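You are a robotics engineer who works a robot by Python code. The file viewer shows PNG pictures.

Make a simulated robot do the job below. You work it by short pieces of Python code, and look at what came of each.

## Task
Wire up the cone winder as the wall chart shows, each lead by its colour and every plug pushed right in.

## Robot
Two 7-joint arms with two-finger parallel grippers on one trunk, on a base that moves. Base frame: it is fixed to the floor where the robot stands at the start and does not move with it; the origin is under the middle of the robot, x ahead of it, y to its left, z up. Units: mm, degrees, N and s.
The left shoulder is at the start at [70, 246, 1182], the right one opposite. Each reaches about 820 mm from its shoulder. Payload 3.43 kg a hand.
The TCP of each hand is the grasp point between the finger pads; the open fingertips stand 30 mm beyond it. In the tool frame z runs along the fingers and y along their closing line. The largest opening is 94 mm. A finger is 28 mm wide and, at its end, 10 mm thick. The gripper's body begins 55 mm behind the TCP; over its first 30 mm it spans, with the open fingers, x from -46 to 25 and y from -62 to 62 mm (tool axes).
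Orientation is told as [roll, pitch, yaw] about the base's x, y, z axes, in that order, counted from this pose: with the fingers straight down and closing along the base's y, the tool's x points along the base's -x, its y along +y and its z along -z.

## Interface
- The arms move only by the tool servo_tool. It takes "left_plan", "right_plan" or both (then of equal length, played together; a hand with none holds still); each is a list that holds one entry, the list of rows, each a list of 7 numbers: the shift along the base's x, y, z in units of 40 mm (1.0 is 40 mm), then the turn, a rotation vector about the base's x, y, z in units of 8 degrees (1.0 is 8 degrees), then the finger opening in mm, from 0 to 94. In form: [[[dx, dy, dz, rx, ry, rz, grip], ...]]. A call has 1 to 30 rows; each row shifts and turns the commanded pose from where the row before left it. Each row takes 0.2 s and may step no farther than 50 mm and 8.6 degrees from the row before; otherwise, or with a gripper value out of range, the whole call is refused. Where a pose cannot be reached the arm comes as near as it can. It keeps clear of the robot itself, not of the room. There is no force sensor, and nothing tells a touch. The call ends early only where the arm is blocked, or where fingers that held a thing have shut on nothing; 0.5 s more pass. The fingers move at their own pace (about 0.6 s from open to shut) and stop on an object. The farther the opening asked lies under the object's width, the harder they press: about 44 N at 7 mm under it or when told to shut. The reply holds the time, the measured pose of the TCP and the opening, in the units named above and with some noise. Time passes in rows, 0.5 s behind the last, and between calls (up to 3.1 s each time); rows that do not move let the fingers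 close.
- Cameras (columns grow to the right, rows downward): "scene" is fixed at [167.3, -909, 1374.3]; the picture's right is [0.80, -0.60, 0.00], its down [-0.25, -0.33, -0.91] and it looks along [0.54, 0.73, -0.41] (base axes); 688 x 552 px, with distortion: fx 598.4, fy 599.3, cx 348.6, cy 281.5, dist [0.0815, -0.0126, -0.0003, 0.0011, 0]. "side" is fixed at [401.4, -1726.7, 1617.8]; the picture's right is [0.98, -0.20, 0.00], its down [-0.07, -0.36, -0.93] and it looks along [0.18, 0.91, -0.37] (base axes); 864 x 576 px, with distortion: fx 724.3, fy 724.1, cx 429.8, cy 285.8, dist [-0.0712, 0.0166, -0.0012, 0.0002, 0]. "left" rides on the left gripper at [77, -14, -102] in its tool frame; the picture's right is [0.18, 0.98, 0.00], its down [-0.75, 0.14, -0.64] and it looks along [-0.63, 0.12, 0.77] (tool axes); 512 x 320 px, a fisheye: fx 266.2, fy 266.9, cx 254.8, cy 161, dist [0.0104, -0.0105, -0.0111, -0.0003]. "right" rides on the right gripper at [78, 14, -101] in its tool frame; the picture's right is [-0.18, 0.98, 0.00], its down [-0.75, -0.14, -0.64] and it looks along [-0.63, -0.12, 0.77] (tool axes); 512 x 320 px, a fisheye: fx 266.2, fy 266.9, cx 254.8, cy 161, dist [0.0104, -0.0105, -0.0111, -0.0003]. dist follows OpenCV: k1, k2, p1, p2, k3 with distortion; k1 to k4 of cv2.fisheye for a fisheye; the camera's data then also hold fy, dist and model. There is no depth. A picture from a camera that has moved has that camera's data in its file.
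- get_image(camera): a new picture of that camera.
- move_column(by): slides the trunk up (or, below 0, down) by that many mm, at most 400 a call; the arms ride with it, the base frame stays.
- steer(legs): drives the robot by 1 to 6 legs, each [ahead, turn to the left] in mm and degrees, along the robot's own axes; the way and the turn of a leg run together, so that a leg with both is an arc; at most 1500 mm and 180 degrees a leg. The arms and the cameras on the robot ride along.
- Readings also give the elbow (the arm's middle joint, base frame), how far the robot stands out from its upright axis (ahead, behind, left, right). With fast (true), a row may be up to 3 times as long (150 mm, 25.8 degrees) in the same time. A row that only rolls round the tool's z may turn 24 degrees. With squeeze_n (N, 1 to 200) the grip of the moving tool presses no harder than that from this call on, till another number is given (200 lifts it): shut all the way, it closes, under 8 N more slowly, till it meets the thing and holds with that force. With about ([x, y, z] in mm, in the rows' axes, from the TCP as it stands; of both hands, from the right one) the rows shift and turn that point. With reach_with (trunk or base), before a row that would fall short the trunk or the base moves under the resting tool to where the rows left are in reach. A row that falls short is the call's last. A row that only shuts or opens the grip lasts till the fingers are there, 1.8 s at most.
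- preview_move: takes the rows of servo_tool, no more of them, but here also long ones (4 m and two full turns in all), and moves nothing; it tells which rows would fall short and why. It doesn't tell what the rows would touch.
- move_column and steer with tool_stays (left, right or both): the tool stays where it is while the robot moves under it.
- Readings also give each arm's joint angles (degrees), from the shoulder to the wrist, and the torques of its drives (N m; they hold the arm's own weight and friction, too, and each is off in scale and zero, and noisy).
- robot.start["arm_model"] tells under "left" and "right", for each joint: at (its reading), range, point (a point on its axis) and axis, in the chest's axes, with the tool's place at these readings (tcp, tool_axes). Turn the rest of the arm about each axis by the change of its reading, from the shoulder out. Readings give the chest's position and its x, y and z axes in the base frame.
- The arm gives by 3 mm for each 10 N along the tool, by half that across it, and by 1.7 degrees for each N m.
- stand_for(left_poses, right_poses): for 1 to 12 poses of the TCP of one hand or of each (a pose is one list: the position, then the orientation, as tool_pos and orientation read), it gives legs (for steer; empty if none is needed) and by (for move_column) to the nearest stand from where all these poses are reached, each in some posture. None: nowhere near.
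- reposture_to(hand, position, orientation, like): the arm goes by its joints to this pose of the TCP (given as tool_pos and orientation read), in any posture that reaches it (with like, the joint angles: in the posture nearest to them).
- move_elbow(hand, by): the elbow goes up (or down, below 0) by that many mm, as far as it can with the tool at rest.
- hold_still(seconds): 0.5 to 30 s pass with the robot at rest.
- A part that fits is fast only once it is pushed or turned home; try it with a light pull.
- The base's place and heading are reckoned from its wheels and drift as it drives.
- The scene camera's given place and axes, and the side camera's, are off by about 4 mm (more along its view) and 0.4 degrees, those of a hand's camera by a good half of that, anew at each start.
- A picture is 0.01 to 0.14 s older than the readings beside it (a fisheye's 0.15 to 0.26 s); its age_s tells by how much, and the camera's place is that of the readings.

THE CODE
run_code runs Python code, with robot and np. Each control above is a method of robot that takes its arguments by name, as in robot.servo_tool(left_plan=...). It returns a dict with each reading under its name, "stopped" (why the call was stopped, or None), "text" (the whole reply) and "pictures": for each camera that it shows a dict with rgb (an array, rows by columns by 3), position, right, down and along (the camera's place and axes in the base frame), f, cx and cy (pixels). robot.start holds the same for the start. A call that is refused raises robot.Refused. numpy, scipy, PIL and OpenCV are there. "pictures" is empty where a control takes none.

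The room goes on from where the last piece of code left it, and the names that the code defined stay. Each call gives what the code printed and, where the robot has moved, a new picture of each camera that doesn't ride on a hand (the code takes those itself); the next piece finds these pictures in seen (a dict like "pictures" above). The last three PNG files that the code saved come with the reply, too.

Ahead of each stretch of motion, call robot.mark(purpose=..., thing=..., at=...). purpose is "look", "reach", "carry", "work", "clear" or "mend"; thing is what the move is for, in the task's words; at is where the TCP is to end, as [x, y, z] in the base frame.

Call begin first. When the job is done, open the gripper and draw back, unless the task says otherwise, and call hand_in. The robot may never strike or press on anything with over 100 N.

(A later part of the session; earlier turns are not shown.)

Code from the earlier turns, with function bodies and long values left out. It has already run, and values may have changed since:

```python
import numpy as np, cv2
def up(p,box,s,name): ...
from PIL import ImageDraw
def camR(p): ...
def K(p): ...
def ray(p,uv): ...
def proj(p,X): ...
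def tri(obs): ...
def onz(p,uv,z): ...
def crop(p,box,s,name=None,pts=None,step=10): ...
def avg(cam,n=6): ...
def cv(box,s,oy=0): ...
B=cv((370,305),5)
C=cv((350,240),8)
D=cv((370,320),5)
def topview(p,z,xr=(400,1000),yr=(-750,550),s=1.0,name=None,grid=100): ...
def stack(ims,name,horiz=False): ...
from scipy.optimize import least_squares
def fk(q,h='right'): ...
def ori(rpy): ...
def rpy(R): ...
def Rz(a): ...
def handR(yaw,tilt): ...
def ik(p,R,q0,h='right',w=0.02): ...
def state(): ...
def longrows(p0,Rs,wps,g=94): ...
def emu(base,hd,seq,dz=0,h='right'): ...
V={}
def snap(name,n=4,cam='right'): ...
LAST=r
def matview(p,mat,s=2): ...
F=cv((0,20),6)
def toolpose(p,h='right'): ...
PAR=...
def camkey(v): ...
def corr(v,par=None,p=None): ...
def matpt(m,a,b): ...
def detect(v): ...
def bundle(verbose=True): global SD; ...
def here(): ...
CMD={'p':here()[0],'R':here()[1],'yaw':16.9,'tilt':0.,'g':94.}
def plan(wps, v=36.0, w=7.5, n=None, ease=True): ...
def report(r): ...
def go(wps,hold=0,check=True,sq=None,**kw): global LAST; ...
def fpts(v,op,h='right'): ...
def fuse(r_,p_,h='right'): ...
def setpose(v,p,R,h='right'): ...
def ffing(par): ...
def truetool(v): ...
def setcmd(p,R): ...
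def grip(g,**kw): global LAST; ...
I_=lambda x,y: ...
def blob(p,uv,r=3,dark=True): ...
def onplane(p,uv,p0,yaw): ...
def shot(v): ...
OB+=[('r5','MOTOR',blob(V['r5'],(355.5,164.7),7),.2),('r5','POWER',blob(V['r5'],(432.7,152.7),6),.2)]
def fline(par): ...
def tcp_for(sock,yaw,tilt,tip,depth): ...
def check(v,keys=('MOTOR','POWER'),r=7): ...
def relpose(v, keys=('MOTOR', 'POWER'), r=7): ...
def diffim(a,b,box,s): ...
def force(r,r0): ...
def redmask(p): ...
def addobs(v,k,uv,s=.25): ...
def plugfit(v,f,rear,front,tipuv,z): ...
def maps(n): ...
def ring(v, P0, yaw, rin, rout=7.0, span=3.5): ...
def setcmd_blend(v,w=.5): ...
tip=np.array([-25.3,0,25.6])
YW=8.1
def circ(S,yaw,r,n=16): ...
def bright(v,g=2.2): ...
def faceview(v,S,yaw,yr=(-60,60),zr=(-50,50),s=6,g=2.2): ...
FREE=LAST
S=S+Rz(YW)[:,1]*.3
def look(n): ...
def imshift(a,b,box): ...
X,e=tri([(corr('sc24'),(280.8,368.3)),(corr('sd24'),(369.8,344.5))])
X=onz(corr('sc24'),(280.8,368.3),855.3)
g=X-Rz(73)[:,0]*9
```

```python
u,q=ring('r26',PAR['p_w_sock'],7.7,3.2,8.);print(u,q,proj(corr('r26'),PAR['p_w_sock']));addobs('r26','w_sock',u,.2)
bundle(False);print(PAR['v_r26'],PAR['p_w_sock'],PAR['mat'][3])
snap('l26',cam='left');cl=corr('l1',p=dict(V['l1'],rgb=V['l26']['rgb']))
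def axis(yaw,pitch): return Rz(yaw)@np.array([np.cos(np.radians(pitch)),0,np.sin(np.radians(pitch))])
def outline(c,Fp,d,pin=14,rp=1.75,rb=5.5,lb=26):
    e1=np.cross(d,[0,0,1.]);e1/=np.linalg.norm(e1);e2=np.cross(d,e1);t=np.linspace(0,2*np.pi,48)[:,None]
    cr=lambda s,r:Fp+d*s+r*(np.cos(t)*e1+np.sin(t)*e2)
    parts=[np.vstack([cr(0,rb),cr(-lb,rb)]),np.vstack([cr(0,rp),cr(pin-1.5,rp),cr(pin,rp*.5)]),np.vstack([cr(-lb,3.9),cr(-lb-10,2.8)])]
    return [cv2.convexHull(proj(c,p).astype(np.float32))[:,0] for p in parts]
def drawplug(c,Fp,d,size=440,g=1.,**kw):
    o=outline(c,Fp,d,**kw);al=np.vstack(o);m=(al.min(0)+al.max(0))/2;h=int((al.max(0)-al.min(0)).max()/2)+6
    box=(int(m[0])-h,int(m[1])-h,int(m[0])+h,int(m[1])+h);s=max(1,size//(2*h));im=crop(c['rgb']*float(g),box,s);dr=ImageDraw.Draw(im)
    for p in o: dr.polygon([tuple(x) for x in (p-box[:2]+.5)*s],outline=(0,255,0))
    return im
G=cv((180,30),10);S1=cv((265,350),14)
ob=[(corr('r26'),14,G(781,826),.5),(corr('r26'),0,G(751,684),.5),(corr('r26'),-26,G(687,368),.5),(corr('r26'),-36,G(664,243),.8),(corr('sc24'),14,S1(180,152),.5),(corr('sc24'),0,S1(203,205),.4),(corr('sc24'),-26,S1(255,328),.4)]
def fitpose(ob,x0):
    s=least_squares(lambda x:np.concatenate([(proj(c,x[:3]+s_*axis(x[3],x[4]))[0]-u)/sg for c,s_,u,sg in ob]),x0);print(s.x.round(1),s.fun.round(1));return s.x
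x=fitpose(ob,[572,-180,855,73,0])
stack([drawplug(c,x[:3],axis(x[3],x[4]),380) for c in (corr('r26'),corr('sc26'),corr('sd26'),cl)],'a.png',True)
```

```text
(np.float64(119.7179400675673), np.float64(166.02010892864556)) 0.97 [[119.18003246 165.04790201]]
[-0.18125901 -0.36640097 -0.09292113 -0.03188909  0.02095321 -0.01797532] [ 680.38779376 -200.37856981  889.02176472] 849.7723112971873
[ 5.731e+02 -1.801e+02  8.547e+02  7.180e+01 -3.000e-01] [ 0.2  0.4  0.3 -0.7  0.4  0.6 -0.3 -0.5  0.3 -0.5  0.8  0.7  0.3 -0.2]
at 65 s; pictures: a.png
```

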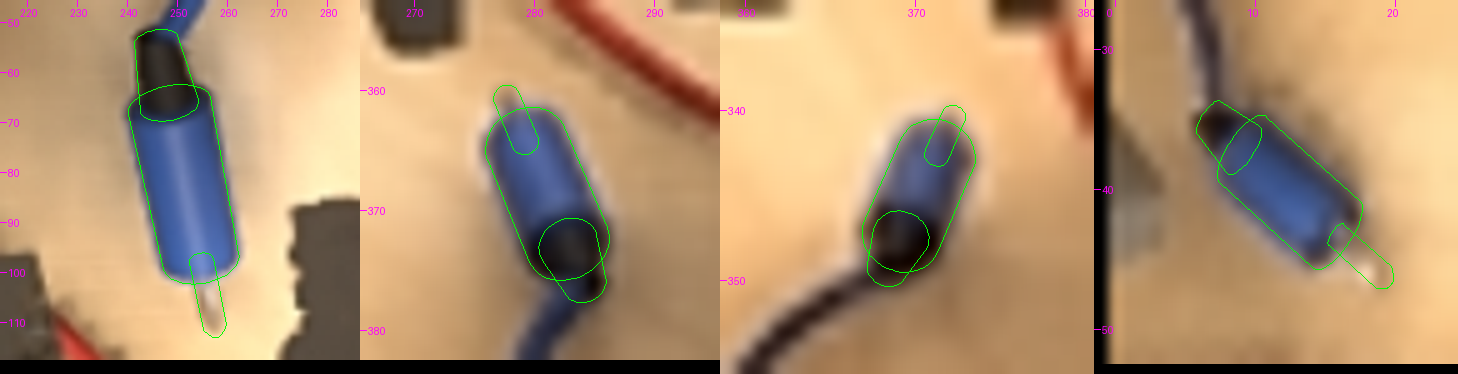

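```python
setcmd(*truetool('r26'))
Ff=np.array([573.0,-180.4,855.2]);yw=71.8;g=Ff-Rz(yw)[:,0]*20.7
robot.mark(purpose='reach',thing='blue lead, second plug',at=[float(g[0]),float(g[1]),881.4])
go([(g[0],g[1],881.4,yw,5,26)],v=16)
grip(0)
look(27)
u,q=ring('r27',PAR['p_w_sock'],7.7,3.2,8.);print(u,q,proj(corr('r27'),PAR['p_w_sock']));addobs('r27','w_sock',u,.2);bundle(False)
p,R=truetool('r27');print(p,rpy(R),'face in tool',R.T@(Ff-p),'axis',R.T@axis(yw,0))
stack([drawplug(corr('r27'),Ff,axis(yw,0),800,1.8),crop(V['sc27'],(250,335,320,395),10)],'a.png',True)
```

```text
t 66.3 stopped None | cmd [ 566.5 -200.1  881.4] 71.8 5.0 | cam [ 566.7 -200.2  881.8] [-0.2  -5.14 71.45] | read [565.5, -200.4, 880.1] [-0.1, -5.2, 71.6] open 26.3
   q [109.6, 91.9, 49.2, 130.1, -79.8, -82.1, 8.9] tau [6.48, -3.69, 6.04, 1.53, -0.06, 0.16, 0.0] elbow [363.8, -468.2, 1169.0] chest [122.4, 19.3, 1181.7] [124.2, 18.5, 16.9]
t 66.8 stopped None | cmd [ 566.5 -200.1  881.4] 71.8 5.0 | cam [ 566.8 -201.3  883.1] [-0.24 -5.19 71.98] | read [566.3, -200.3, 882.3] [-0.3, -5.2, 72.1] open 10.4
   q [109.7, 91.9, 49.3, 130.1, -79.6, -82.3, 8.4] tau [6.88, -3.24, 6.08, 1.52, -0.05, 0.19, -0.06] elbow [363.8, -468.2, 1169.0] chest [122.3, 19.3, 1181.7] [124.2, 18.5, 16.9]
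(np.float64(104.0533082022647), np.float64(214.53812372419452)) 0.24 [[103.88729281 213.40316571]]
[ 566.25454677 -200.33505478  882.07502607] [-0.23138476 -5.15308922 72.04611715] face in tool [-18.54471991  -0.15624556  28.6573468 ] axis [-0.99594908 -0.00393279  0.08983296]
at 67 s; pictures: scene, side, a.png
```

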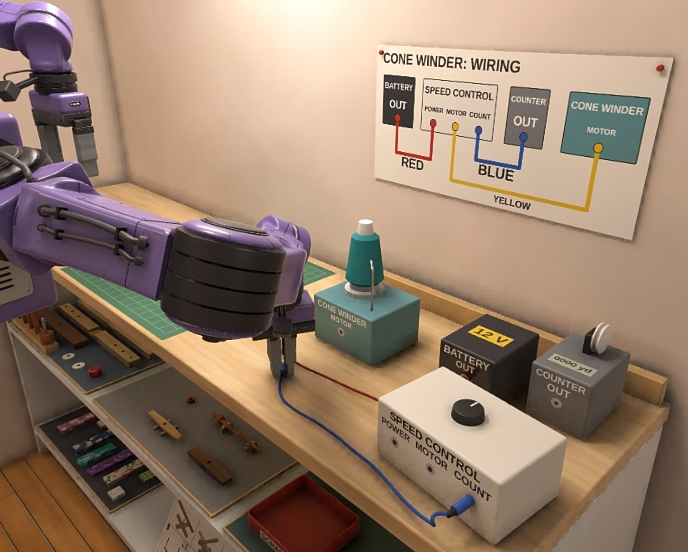

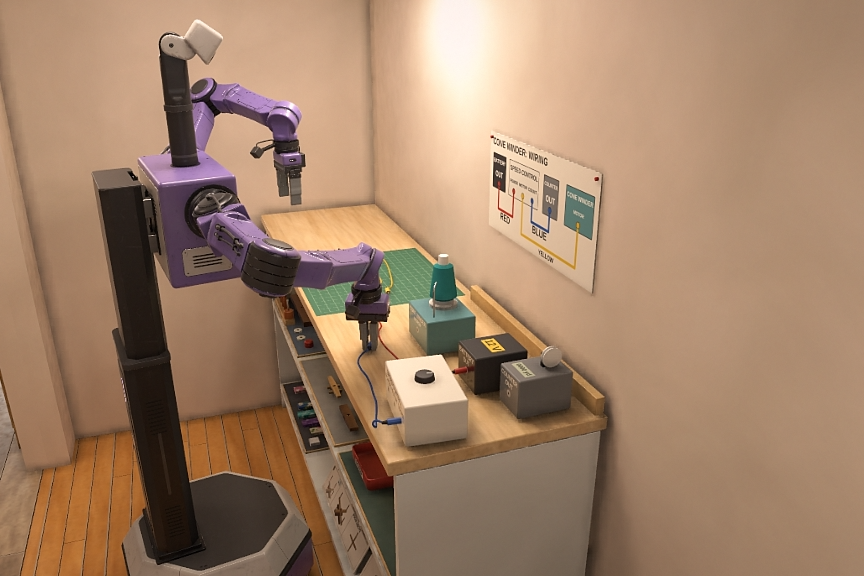

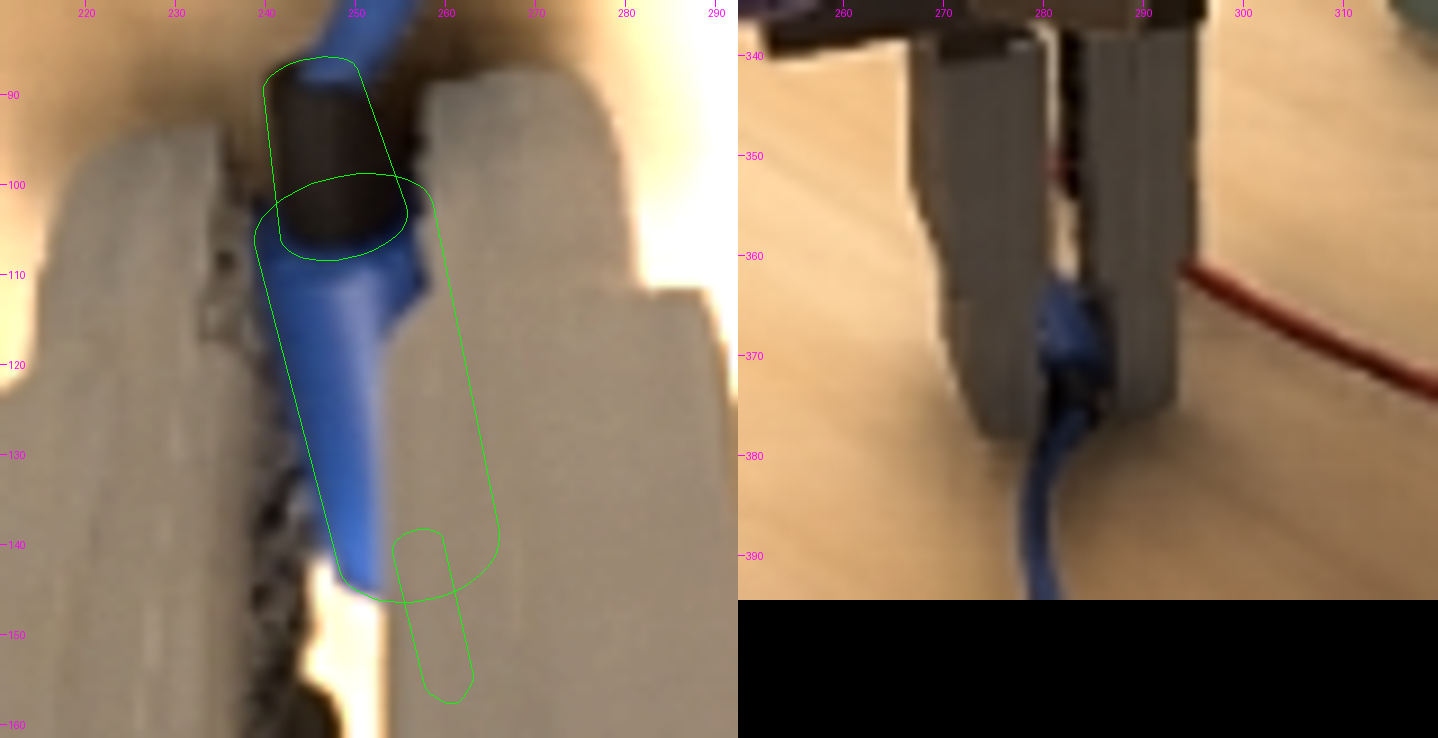

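```python
OB[:]=[o for o in OB if o[0]!='r27'];bundle(False)
p,R=truetool('r27');print(p,'face in tool',R.T@(Ff-p))
tip=np.array([-32.3,-0.2,29.7]);S=PAR['p_c_sock'].copy();print(S);YW=8.5
setcmd(p,R)
robot.mark(purpose='carry',thing='blue lead, second plug, to OUT on the counter',at=[float(x) for x in tcp_for(S,YW,5,tip,-6)[:3].round()])
go([(566,-215,940,68,6,0),(575,-330,1090,55,14,0),(590,-540,1180,38,22,0),(680,-650,1100,25,22,0),(742,-598,985,12,14,0),(757,-583,935,YW,10,0)],hold=3)
look(28)
crop(V['r28'],(0,0,512,320),3,'a.png',step=20,pts=proj(corr('r28'),[PAR['p_'+k] for k in ['b_sock','c_sock','w_sock']]))
```

```text
[ 566.35846538 -200.00259289  882.48367312] face in tool [-18.14522829  -0.15510222  29.04302123]
[ 801.97678356 -530.66646307  888.70247114]
t 72.7 stopped None | cmd [ 757. -583.  935.] 8.5 10.0 | cam [ 756.9 -582.5  935.4] [ -0.04 -10.02   8.13] | read [755.2, -581.8, 934.9] [0.0, -9.9, 8.2] open 10.4
   q [95.7, 77.3, 65.3, 40.1, -45.0, -83.4, -7.8] tau [9.18, -2.42, 4.68, -2.28, 0.08, 0.14, -0.03] elbow [429.5, -436.6, 1179.8] chest [122.3, 19.2, 1181.7] [124.2, 18.5, 16.9]
at 73 s; pictures: scene, side, a.png
```

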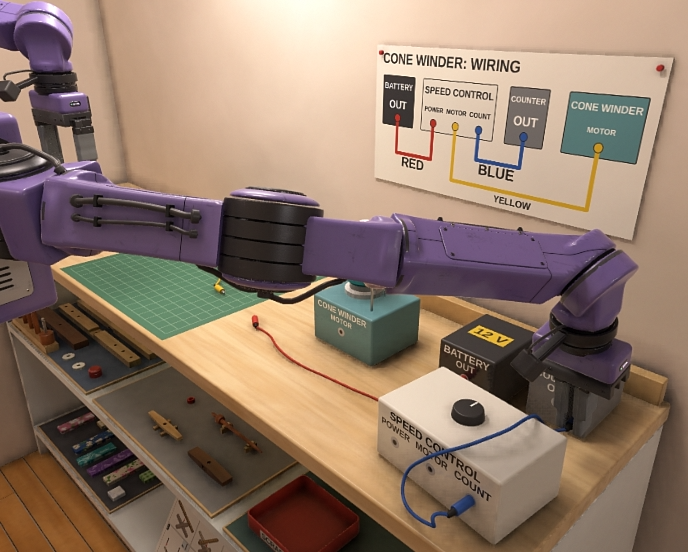

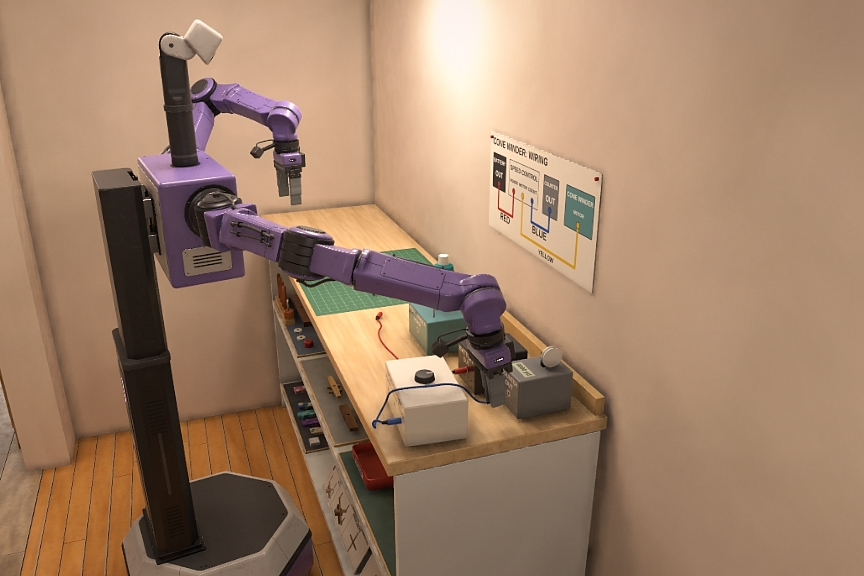

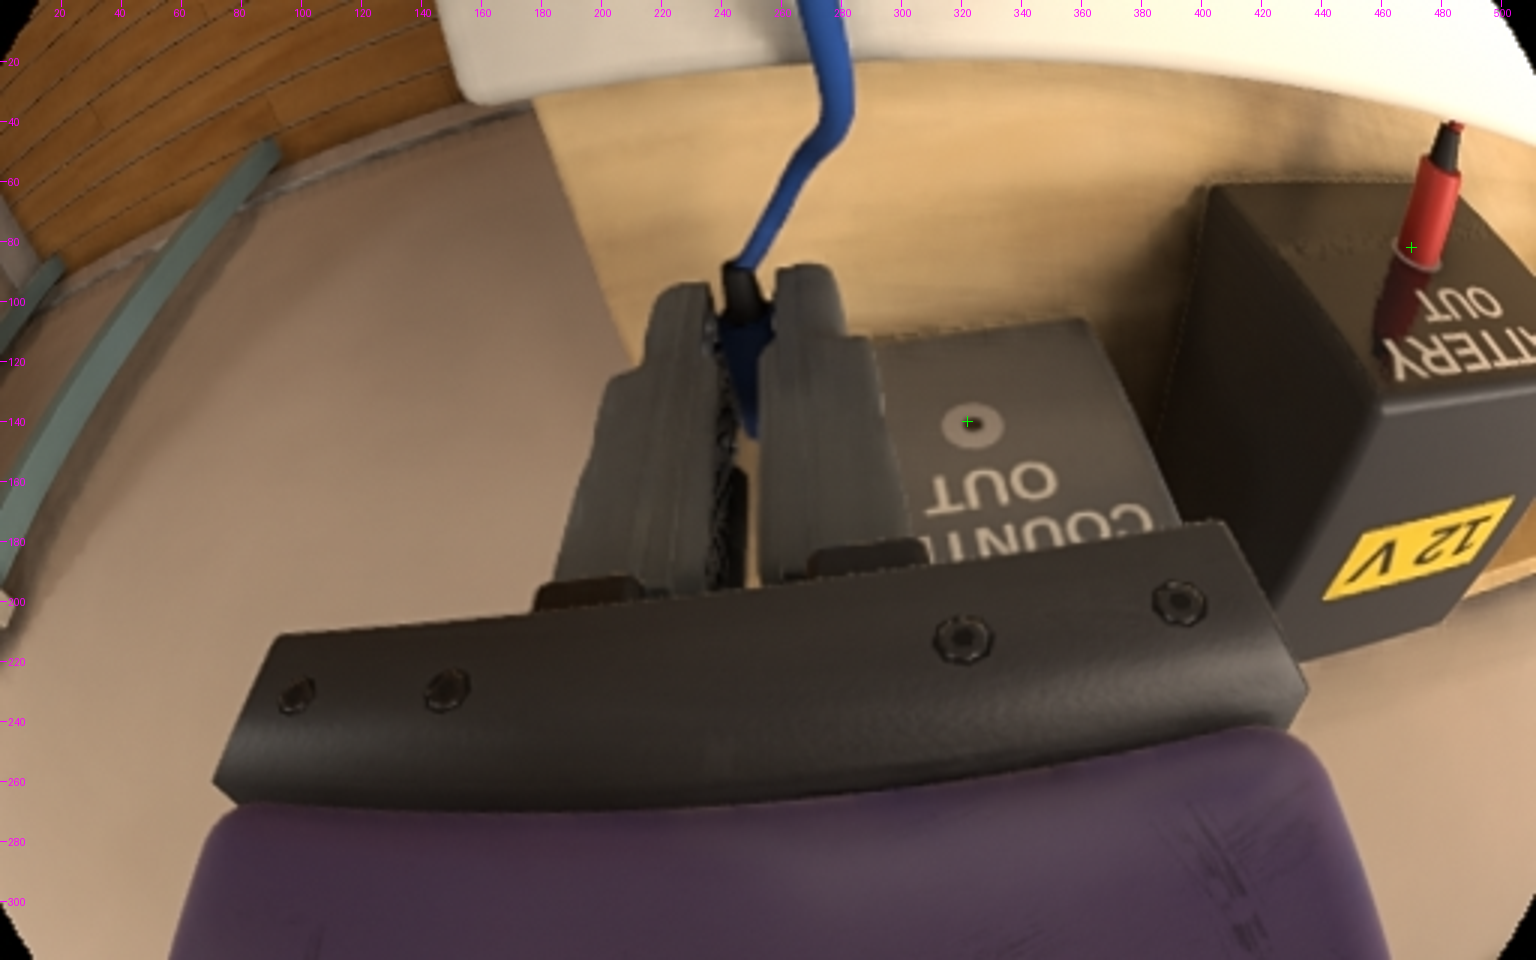

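```python
u,q=ring('r28',PAR['p_c_sock'],YW,2.2,7.);print(u,q,proj(corr('r28'),PAR['p_c_sock']));addobs('r28','c_sock',u,.2);addobs('r28','b_sock',(472.2,83.2),.8)
bundle(False);S=PAR['p_c_sock'].copy();print(S,PAR['v_r28'],truetool('r28')[0],PAR['mat'][3],PAR['p_w_sock'],PAR['p_POWER'])
setcmd(*truetool('r28'))
a=tcp_for(S,YW,5,tip,-5)
go([(a[0]-3,a[1]-14,a[2]+5,YW,6,0),np.r_[a,0]],v=14,hold=3)
look(29);p,R=truetool('r29');print(R.T@(S-p),'tip rel',Rz(YW).T@(p+R@tip-S))
stack([faceview('r28',S,YW,g=1.5),faceview('r29',S,YW,g=1.5)],'a.png',True)
stack([crop(bright('r29',2),(230,80,275,180),7,pts=proj(corr('r29'),circ(S,YW,7))),crop(bright('sd29',1.6),(488,376,523,411),20,pts=proj(corr('sd29'),[S,p+R@tip,p+R@tip-Rz(YW)[:,0]*14]))],'b.png',True)
```

```text
(np.float64(323.9362061328212), np.float64(141.3055997625372)) 0.94 [[322.01132432 139.86208394]]
[ 802.10194792 -530.19805791  888.96087337] [-0.6093979  -0.61617419  0.27543244 -0.04841002  0.06886723  0.01335315] [ 755.17269279 -582.37350206  933.9869747 ] 849.9103718084096 [ 680.32833123 -200.25715699  889.20892352] [ 570.89120014 -463.97736672  888.98038138]
t 74.6 stopped None | cmd [ 762.7 -535.9  915.7] 8.5 5.0 | cam [ 764.5 -536.8  914.8] [ 0.34 -5.28  8.55] | read [763.8, -536.4, 913.9] [0.4, -5.2, 8.7] open 10.4
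   q [95.5, 74.3, 62.5, 44.7, -45.9, -84.2, -0.3] tau [10.49, -1.34, 4.93, -2.61, 0.04, 0.07, -0.04] elbow [438.5, -426.3, 1177.1] chest [122.4, 19.2, 1181.7] [124.2, 18.5, 16.9]
[-36.01066506   0.09948294  28.79674717] tip rel [-3.61151047 -0.3011901  -1.24131686]
at 75 s; pictures: scene, side, a.png, b.png
```

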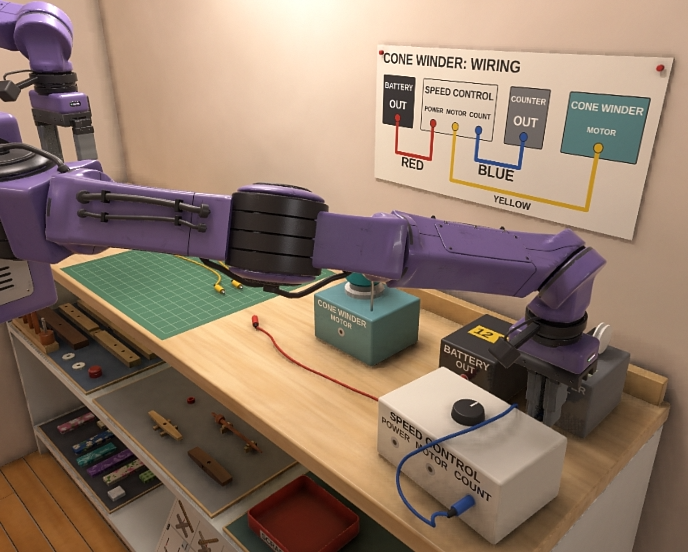

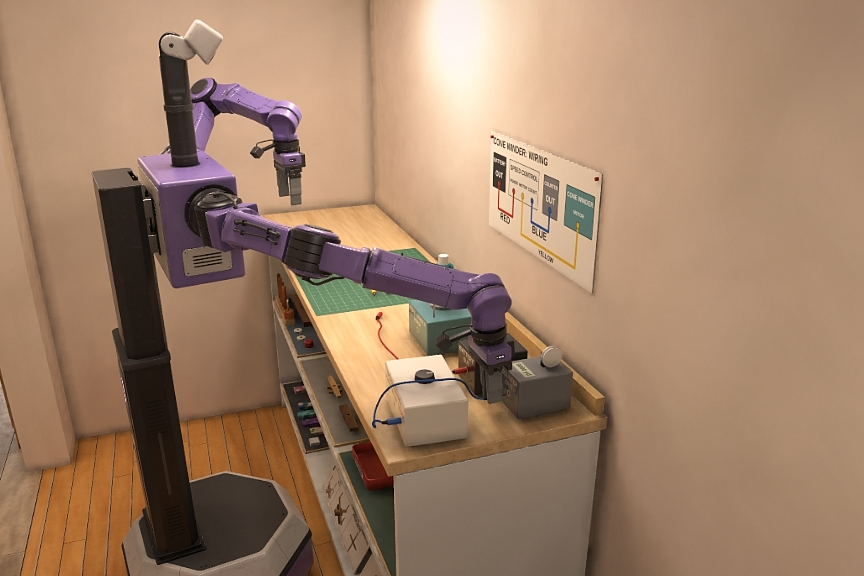

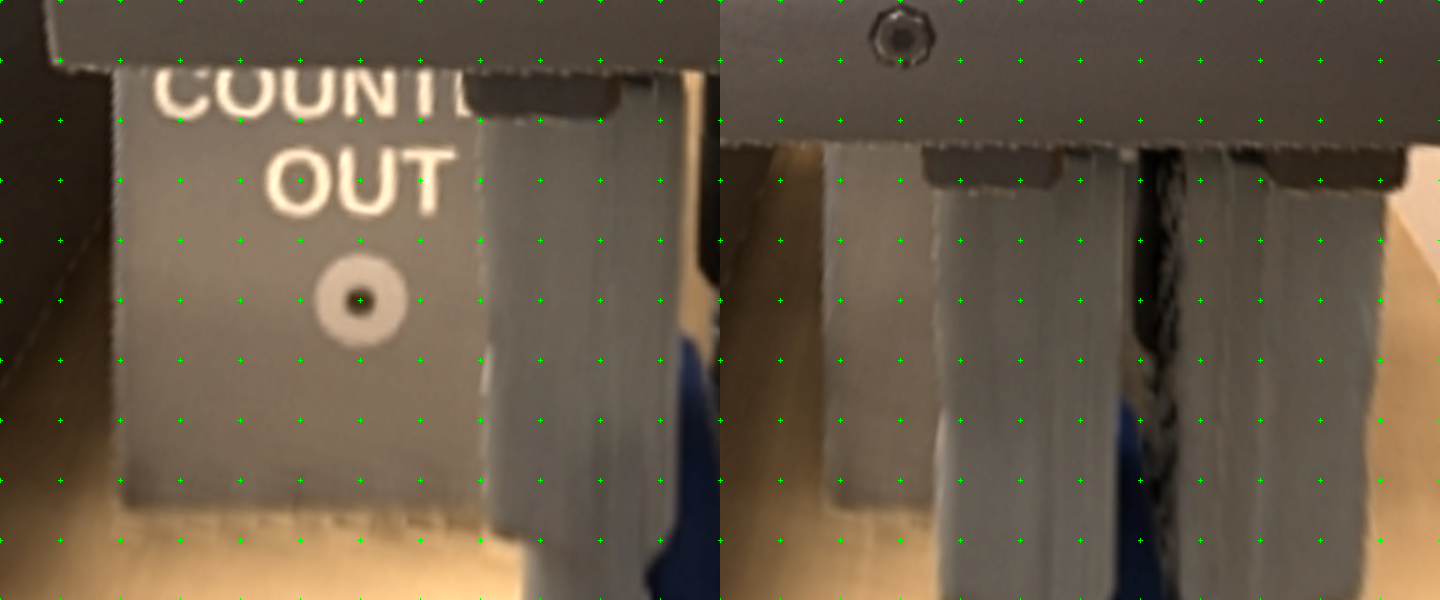

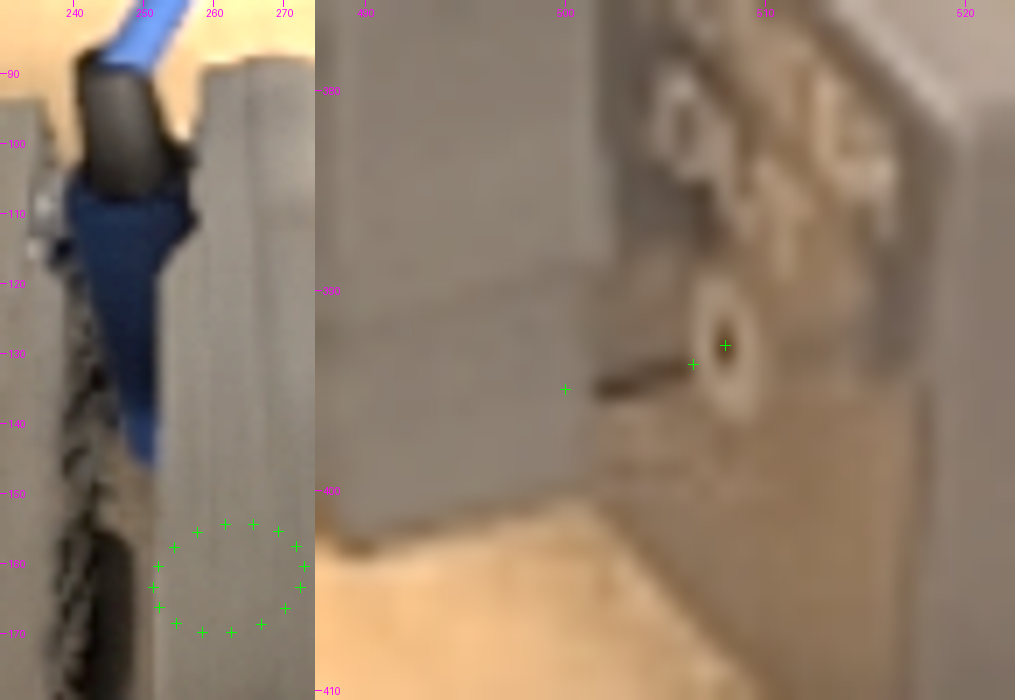

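```python
p,R=truetool('r29');setcmd(p-Rz(YW)[:,1]*.9+[0,0,.3],R);FREE=LAST
robot.mark(purpose='work',thing='blue plug into OUT on the counter',at=[float(x) for x in tcp_for(S,YW,5,tip,14)[:3].round()])
go([np.r_[tcp_for(S,YW,5,tip,-2.3),0],np.r_[tcp_for(S,YW,5,tip,9),0]],v=2.2,hold=2);force(LAST,FREE)
look(30);p,R=truetool('r30');print('tip rel',Rz(YW).T@(p+R@tip-S));imshift('sc29','sc30',(612,350,635,400))
stack([faceview('r30',S,YW,g=1.5),crop(bright('r30',2),(230,80,275,180),6),crop(bright('sd30',1.6),(488,376,523,411),14)],'a.png',True)
```

```text
t 76.9 stopped None | cmd [ 776.6 -533.8  915.7] 8.5 5.0 | cam [ 775.2 -534.4  915.2] [-0.04 -4.66  8.47] | read [774.3, -533.6, 915.6] [-0.1, -4.6, 8.6] open 10.4
   q [94.1, 70.8, 62.3, 40.2, -43.8, -85.2, -0.8] tau [12.07, -3.55, 5.49, -2.47, 0.59, 0.59, -0.08] elbow [454.2, -415.2, 1177.8] chest [122.2, 18.8, 1181.6] [124.2, 18.5, 16.9]
force by hand (along, left, up) [2.8 1.6 1.1]
tip rel [ 6.63322123  0.62764348 -0.57736687]
sc29 -> sc30 px 0.0 0.0 q 1.0
at 77 s; pictures: scene, side, a.png
```

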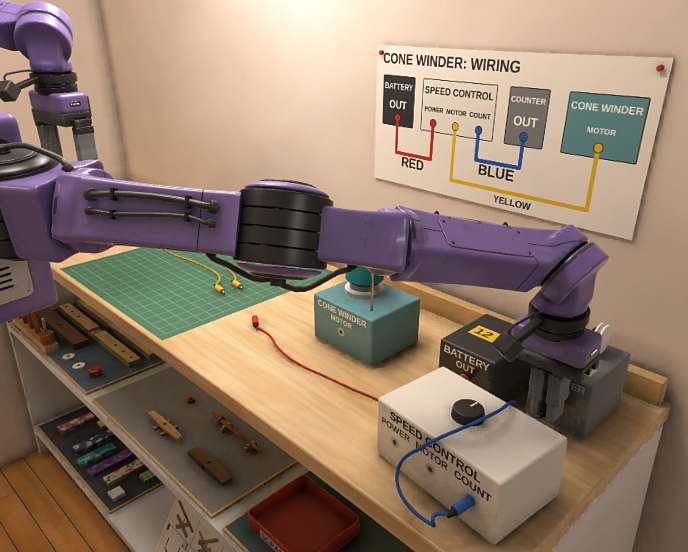

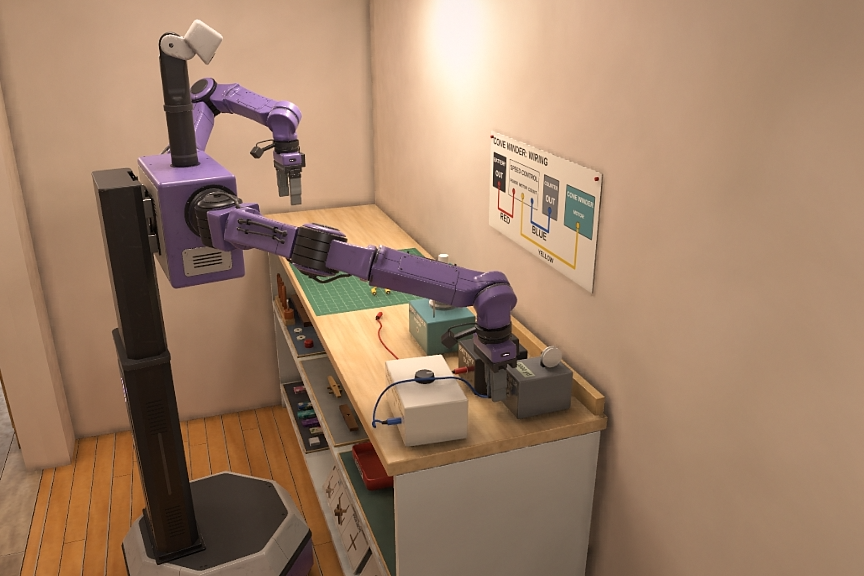

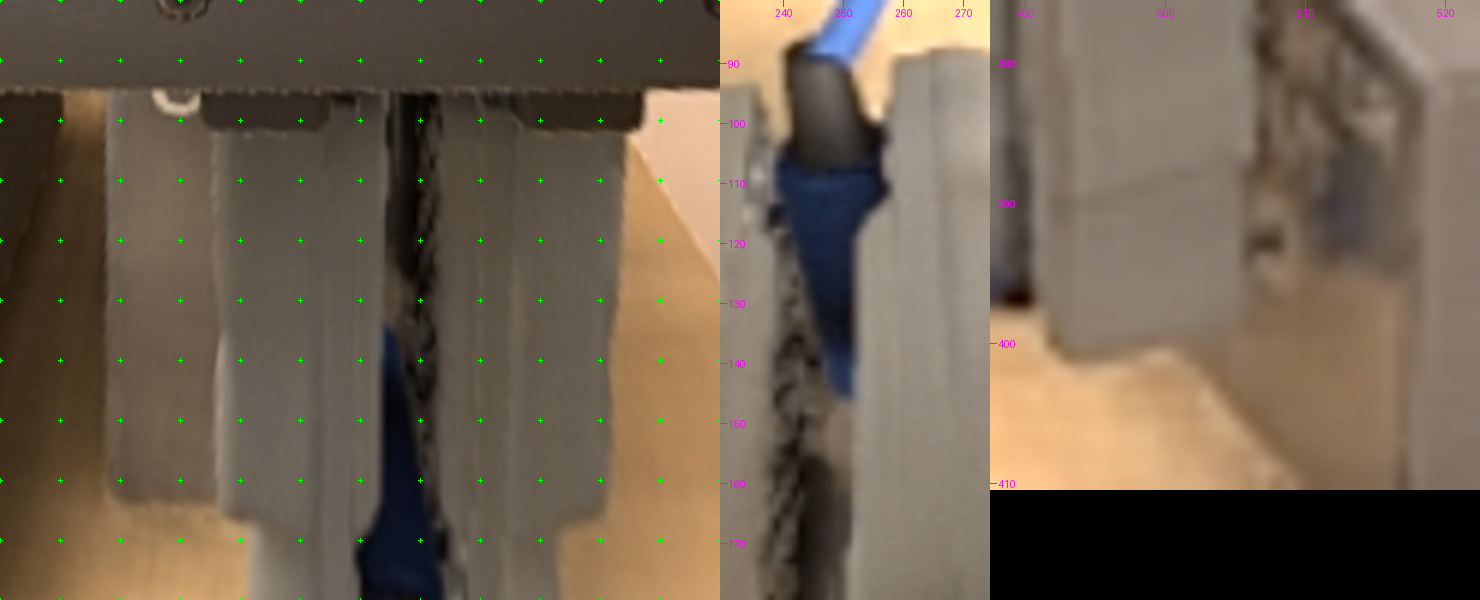

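```python
go([np.r_[tcp_for(S,YW,5,tip,20),0]],v=2.5,hold=2);force(LAST,FREE)
look(31);p,R=truetool('r31');print('tip rel',Rz(YW).T@(p+R@tip-S));imshift('sc29','sc31',(616,350,635,400))
stack([faceview('r31',S,YW,g=1.5),crop(bright('r31',2),(230,80,275,180),6),crop(bright('sd31',1.6),(488,376,523,411),14)],'a.png',True)
```

```text
t 78.8 stopped None | cmd [ 787.5 -532.2  915.7] 8.5 5.0 | cam [ 784.7 -533.3  915.6] [-0.02 -4.59  8.66] | read [785.0, -532.9, 915.7] [-0.1, -4.5, 8.6] open 10.4
   q [91.3, 66.5, 62.8, 33.3, -40.3, -86.3, -3.2] tau [13.45, -2.79, 4.92, -3.14, 0.5, 0.97, 0.0] elbow [471.9, -401.6, 1171.2] chest [122.7, 17.0, 1182.0] [124.3, 18.5, 16.9]
force by hand (along, left, up) [ 4.6 -0.2  2. ]
tip rel [16.89811641 -0.38714283 -0.46498098]
sc29 -> sc31 px 1.5999999999999996 0.40000000000000036 q 0.93
at 79 s; pictures: scene, side, a.png
```

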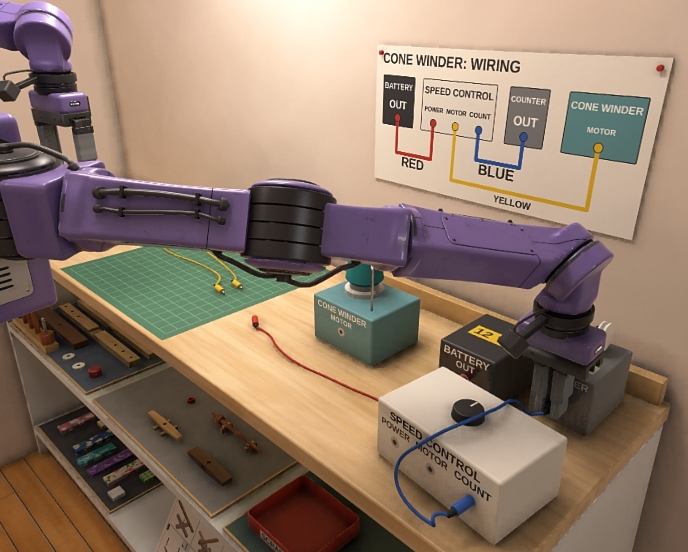

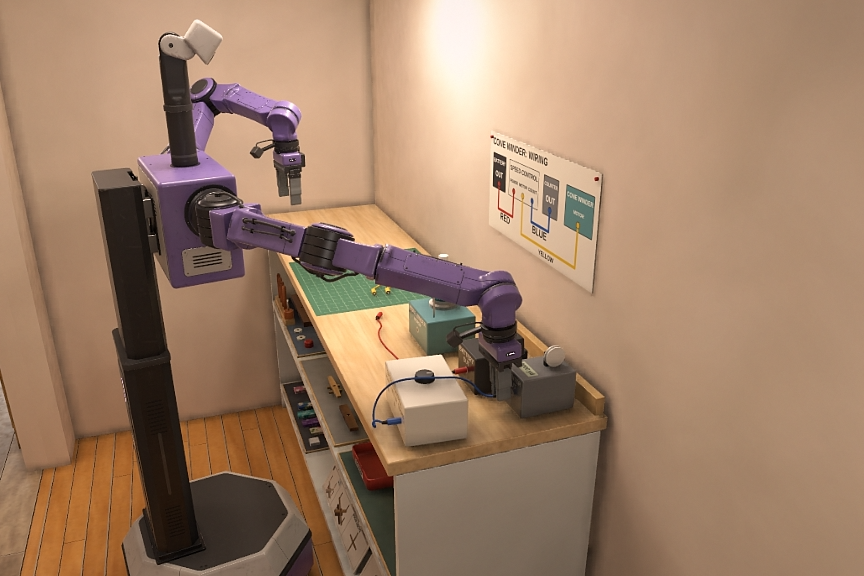

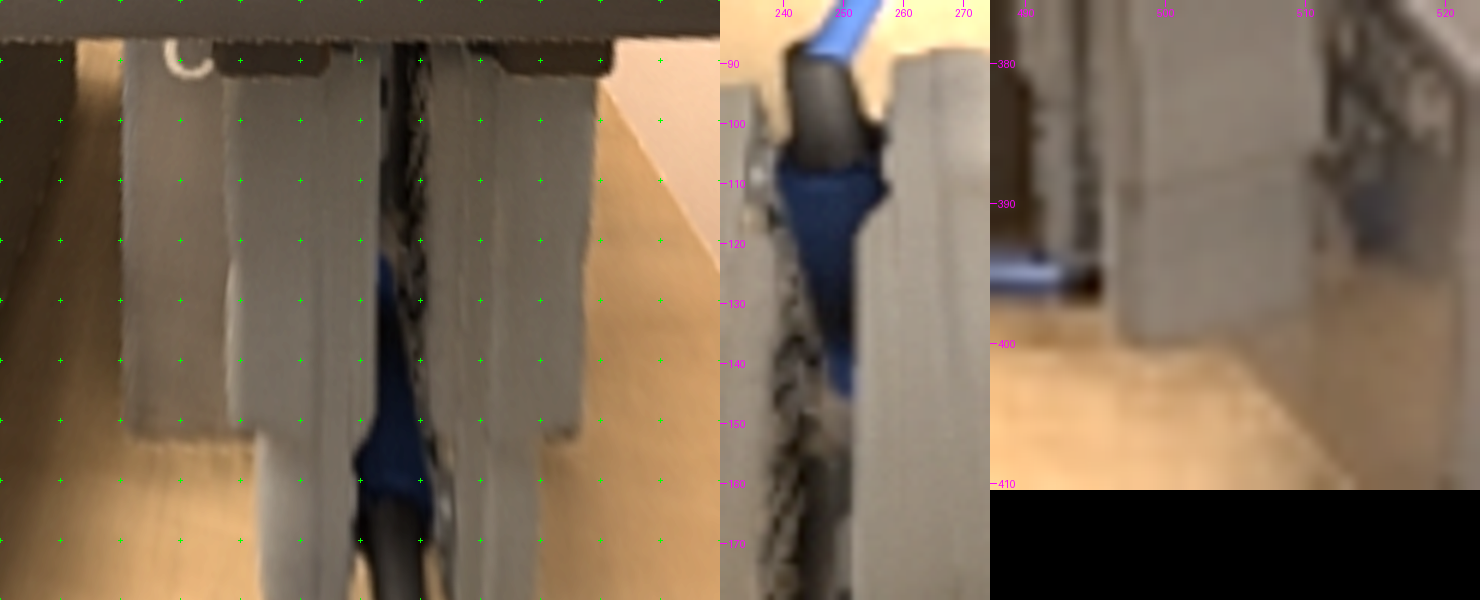

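```python
c=corr('sd0');c2=corr('sc0');c3=corr('r1')
pts=[onz(c,D(1128,474),850),onz(c,C(968,470),850),onz(c,D(1132,396),880),onz(c2,B(1350,466),850),onz(c2,B(480,88),850),onz(c3,(284.5,171.5),850),onz(c3,F(1200,920),850)]
n=Rz(8.2)[:,0]
for p_ in pts: print(p_,(p_-S)@n)
print('batten top corner',tri([(c,D(1132,396)),(c2,(664,382.5))]),(tri([(c,D(1132,396)),(c2,(664,382.5))])[0]-S)@n)
print('counter back',(PAR['p_c_btr']-S)@n)
imshift('sd29','sd31',(535,340,580,420))
for d in (35,40,45,50,55):
    a=tcp_for(S,YW,5,tip,d);print(d,robot.preview_move(right_plan=[longrows(CMD['p'],CMD['R'],[(a[:3],handR(YW,5))],0)])['text'])
stack([crop(V['sd31'],(490,335,615,435),6),crop(V['sc31'],(560,315,680,445),5)],'a.png',True)
```

```text
[ 967.5 -584.2  850. ] 156.00482116670176
[876.5  48.3 850. ] 156.14798472282905
[ 970.5 -575.   880. ] 160.28633604951582
[ 963.2 -562.2  850. ] 154.88661991531953
[ 929.9 -249.8  850. ] 166.48435031569196
[876.   46.2 850. ] 155.3535758465936
[ 903.6 -155.5  850. ] 153.90314389124688
batten top corner (array([ 963.7, -589.1,  890.1]), [1.0, 1.0]) 151.54478971409517
counter back 118.51736279268458
sd29 -> sd31 px 2.8000000000000007 -0.20000000000000018 q 0.94
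35 every row is in reach
40 right hand would fall short: row 1 (row 1: the arm is stretched; short by 4.0 mm and 0.0 degrees; the last pose is in reach with the trunk moved by -50.0 mm; with reach_with the robot looks for a place from which the rows are in reach)
45 right hand would fall short: row 1 (row 1: the arm is stretched; short by 10.0 mm and 0.0 degrees; no clear posture reaches the last pose from here; it does with the base 100.0 mm ahead and 0.0 to the left; it does with the tool turned by [4.0, -30.0, 0.0] degrees about the base axes; with reach_with the robot looks for a place from which the rows are in reach)
50 right hand would fall short: row 1 (row 1: the arm is stretched; short by 14.0 mm and 0.0 degrees; no clear posture reaches the last pose from here; it does with the base 100.0 mm ahead and 0.0 to the left; it does with the tool turned by [4.0, -30.0, 0.0] degrees about the base axes; with reach_with the robot looks for a place from which the rows are in reach)
55 right hand would fall short: row 1 (row 1: the arm is stretched; short by 19.0 mm and 0.0 degrees; no clear posture reaches the last pose from here; it does with the base 100.0 mm ahead and 0.0 to the left; it does with the tool turned by [4.0, -30.0, 0.0] degrees about the base axes; with reach_with the robot looks for a place from which the rows are in reach)
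at 79 s; pictures: scene, side, a.png
```

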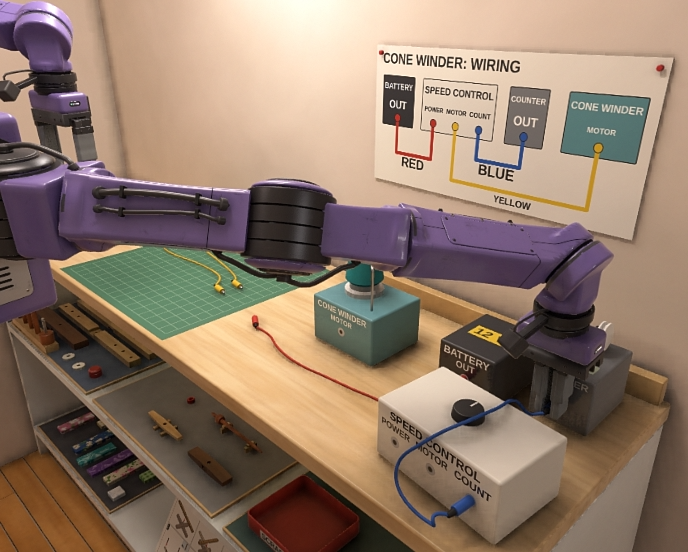

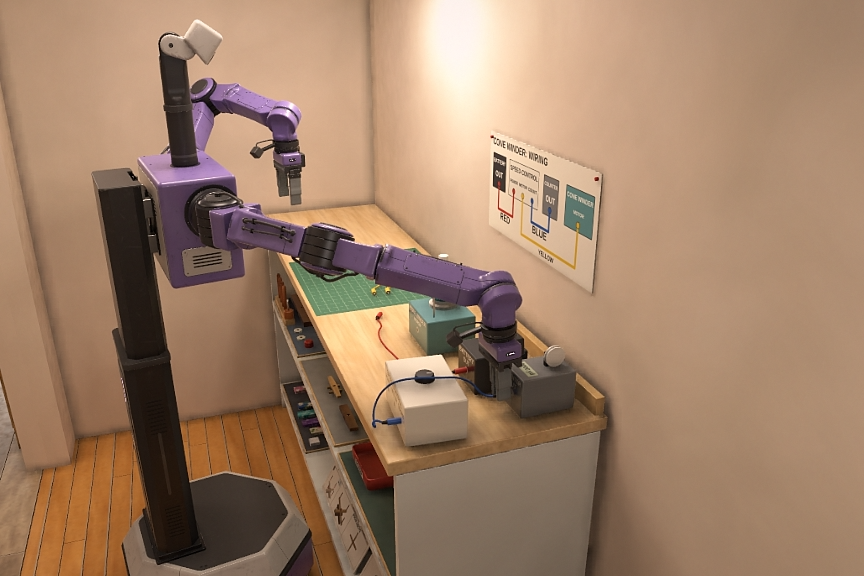

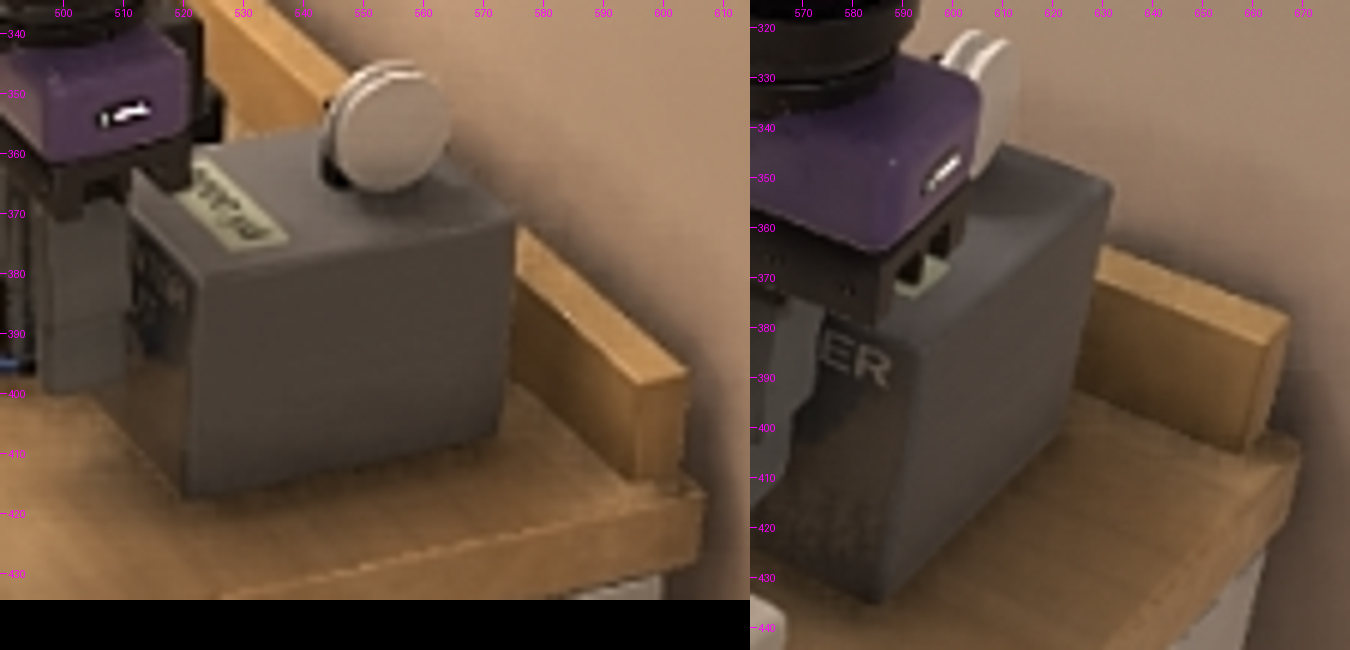

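```python
robot.mark(purpose='mend',thing='blue plug in the counter, gripped for more reach',at=[781,-533,910])
go([np.r_[tcp_for(S,YW,5,tip,17.2),22]],n=1,check=False)
shot('r32')
face=np.array([-18.3,-0.2,27.0]);tip=face+14*np.array([-np.cos(np.radians(15)),0,np.sin(np.radians(15))])
go([np.r_[tcp_for(S,YW,15,tip,17.0),22]],n=3,hold=1)
look(33);p,R=truetool('r33');print(Rz(YW).T@(p+R@tip-S))
stack([crop(bright('r32',1.6),(215,70,295,175),7),crop(bright('r33',1.6),(215,70,295,175),7),drawplug(corr('r33'),p+R@face,axis(YW,0),440,1.6)],'a.png',True)
crop(bright('sd33',1.5),(470,360,530,410),14,'b.png')
```

```text
t 79.8 stopped None | cmd [ 784.7 -532.6  915.7] 8.5 5.0 | cam [ 786.5 -533.4  916.3] [-0.07 -4.55  8.62] | read [784.9, -532.5, 916.8] [-0.1, -4.5, 8.6] open 21.4
   q [91.7, 66.7, 62.7, 33.8, -40.5, -86.3, -3.0] tau [11.37, -1.03, 3.85, -3.42, 0.11, 0.02, -0.06] elbow [468.7, -400.1, 1171.1] chest [123.5, 18.5, 1182.3] [124.3, 18.5, 16.9]
t 80.9 stopped None | cmd [ 780.6 -533.2  910.3] 8.5 15.0 | cam [ 781.3 -532.   911.4] [ -0.26 -14.57   8.52] | read [780.8, -532.5, 911.5] [-0.2, -14.6, 8.6] open 21.4
   q [96.7, 78.4, 62.2, 51.2, -49.7, -71.6, -3.6] tau [10.36, -1.87, 5.81, -2.04, 0.02, 0.28, -0.06] elbow [424.9, -437.2, 1175.1] chest [123.0, 18.3, 1182.3] [124.3, 18.5, 16.9]
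[17.3969914   0.94317212  1.13289061]
at 81 s; pictures: scene, side, a.png, b.png
```

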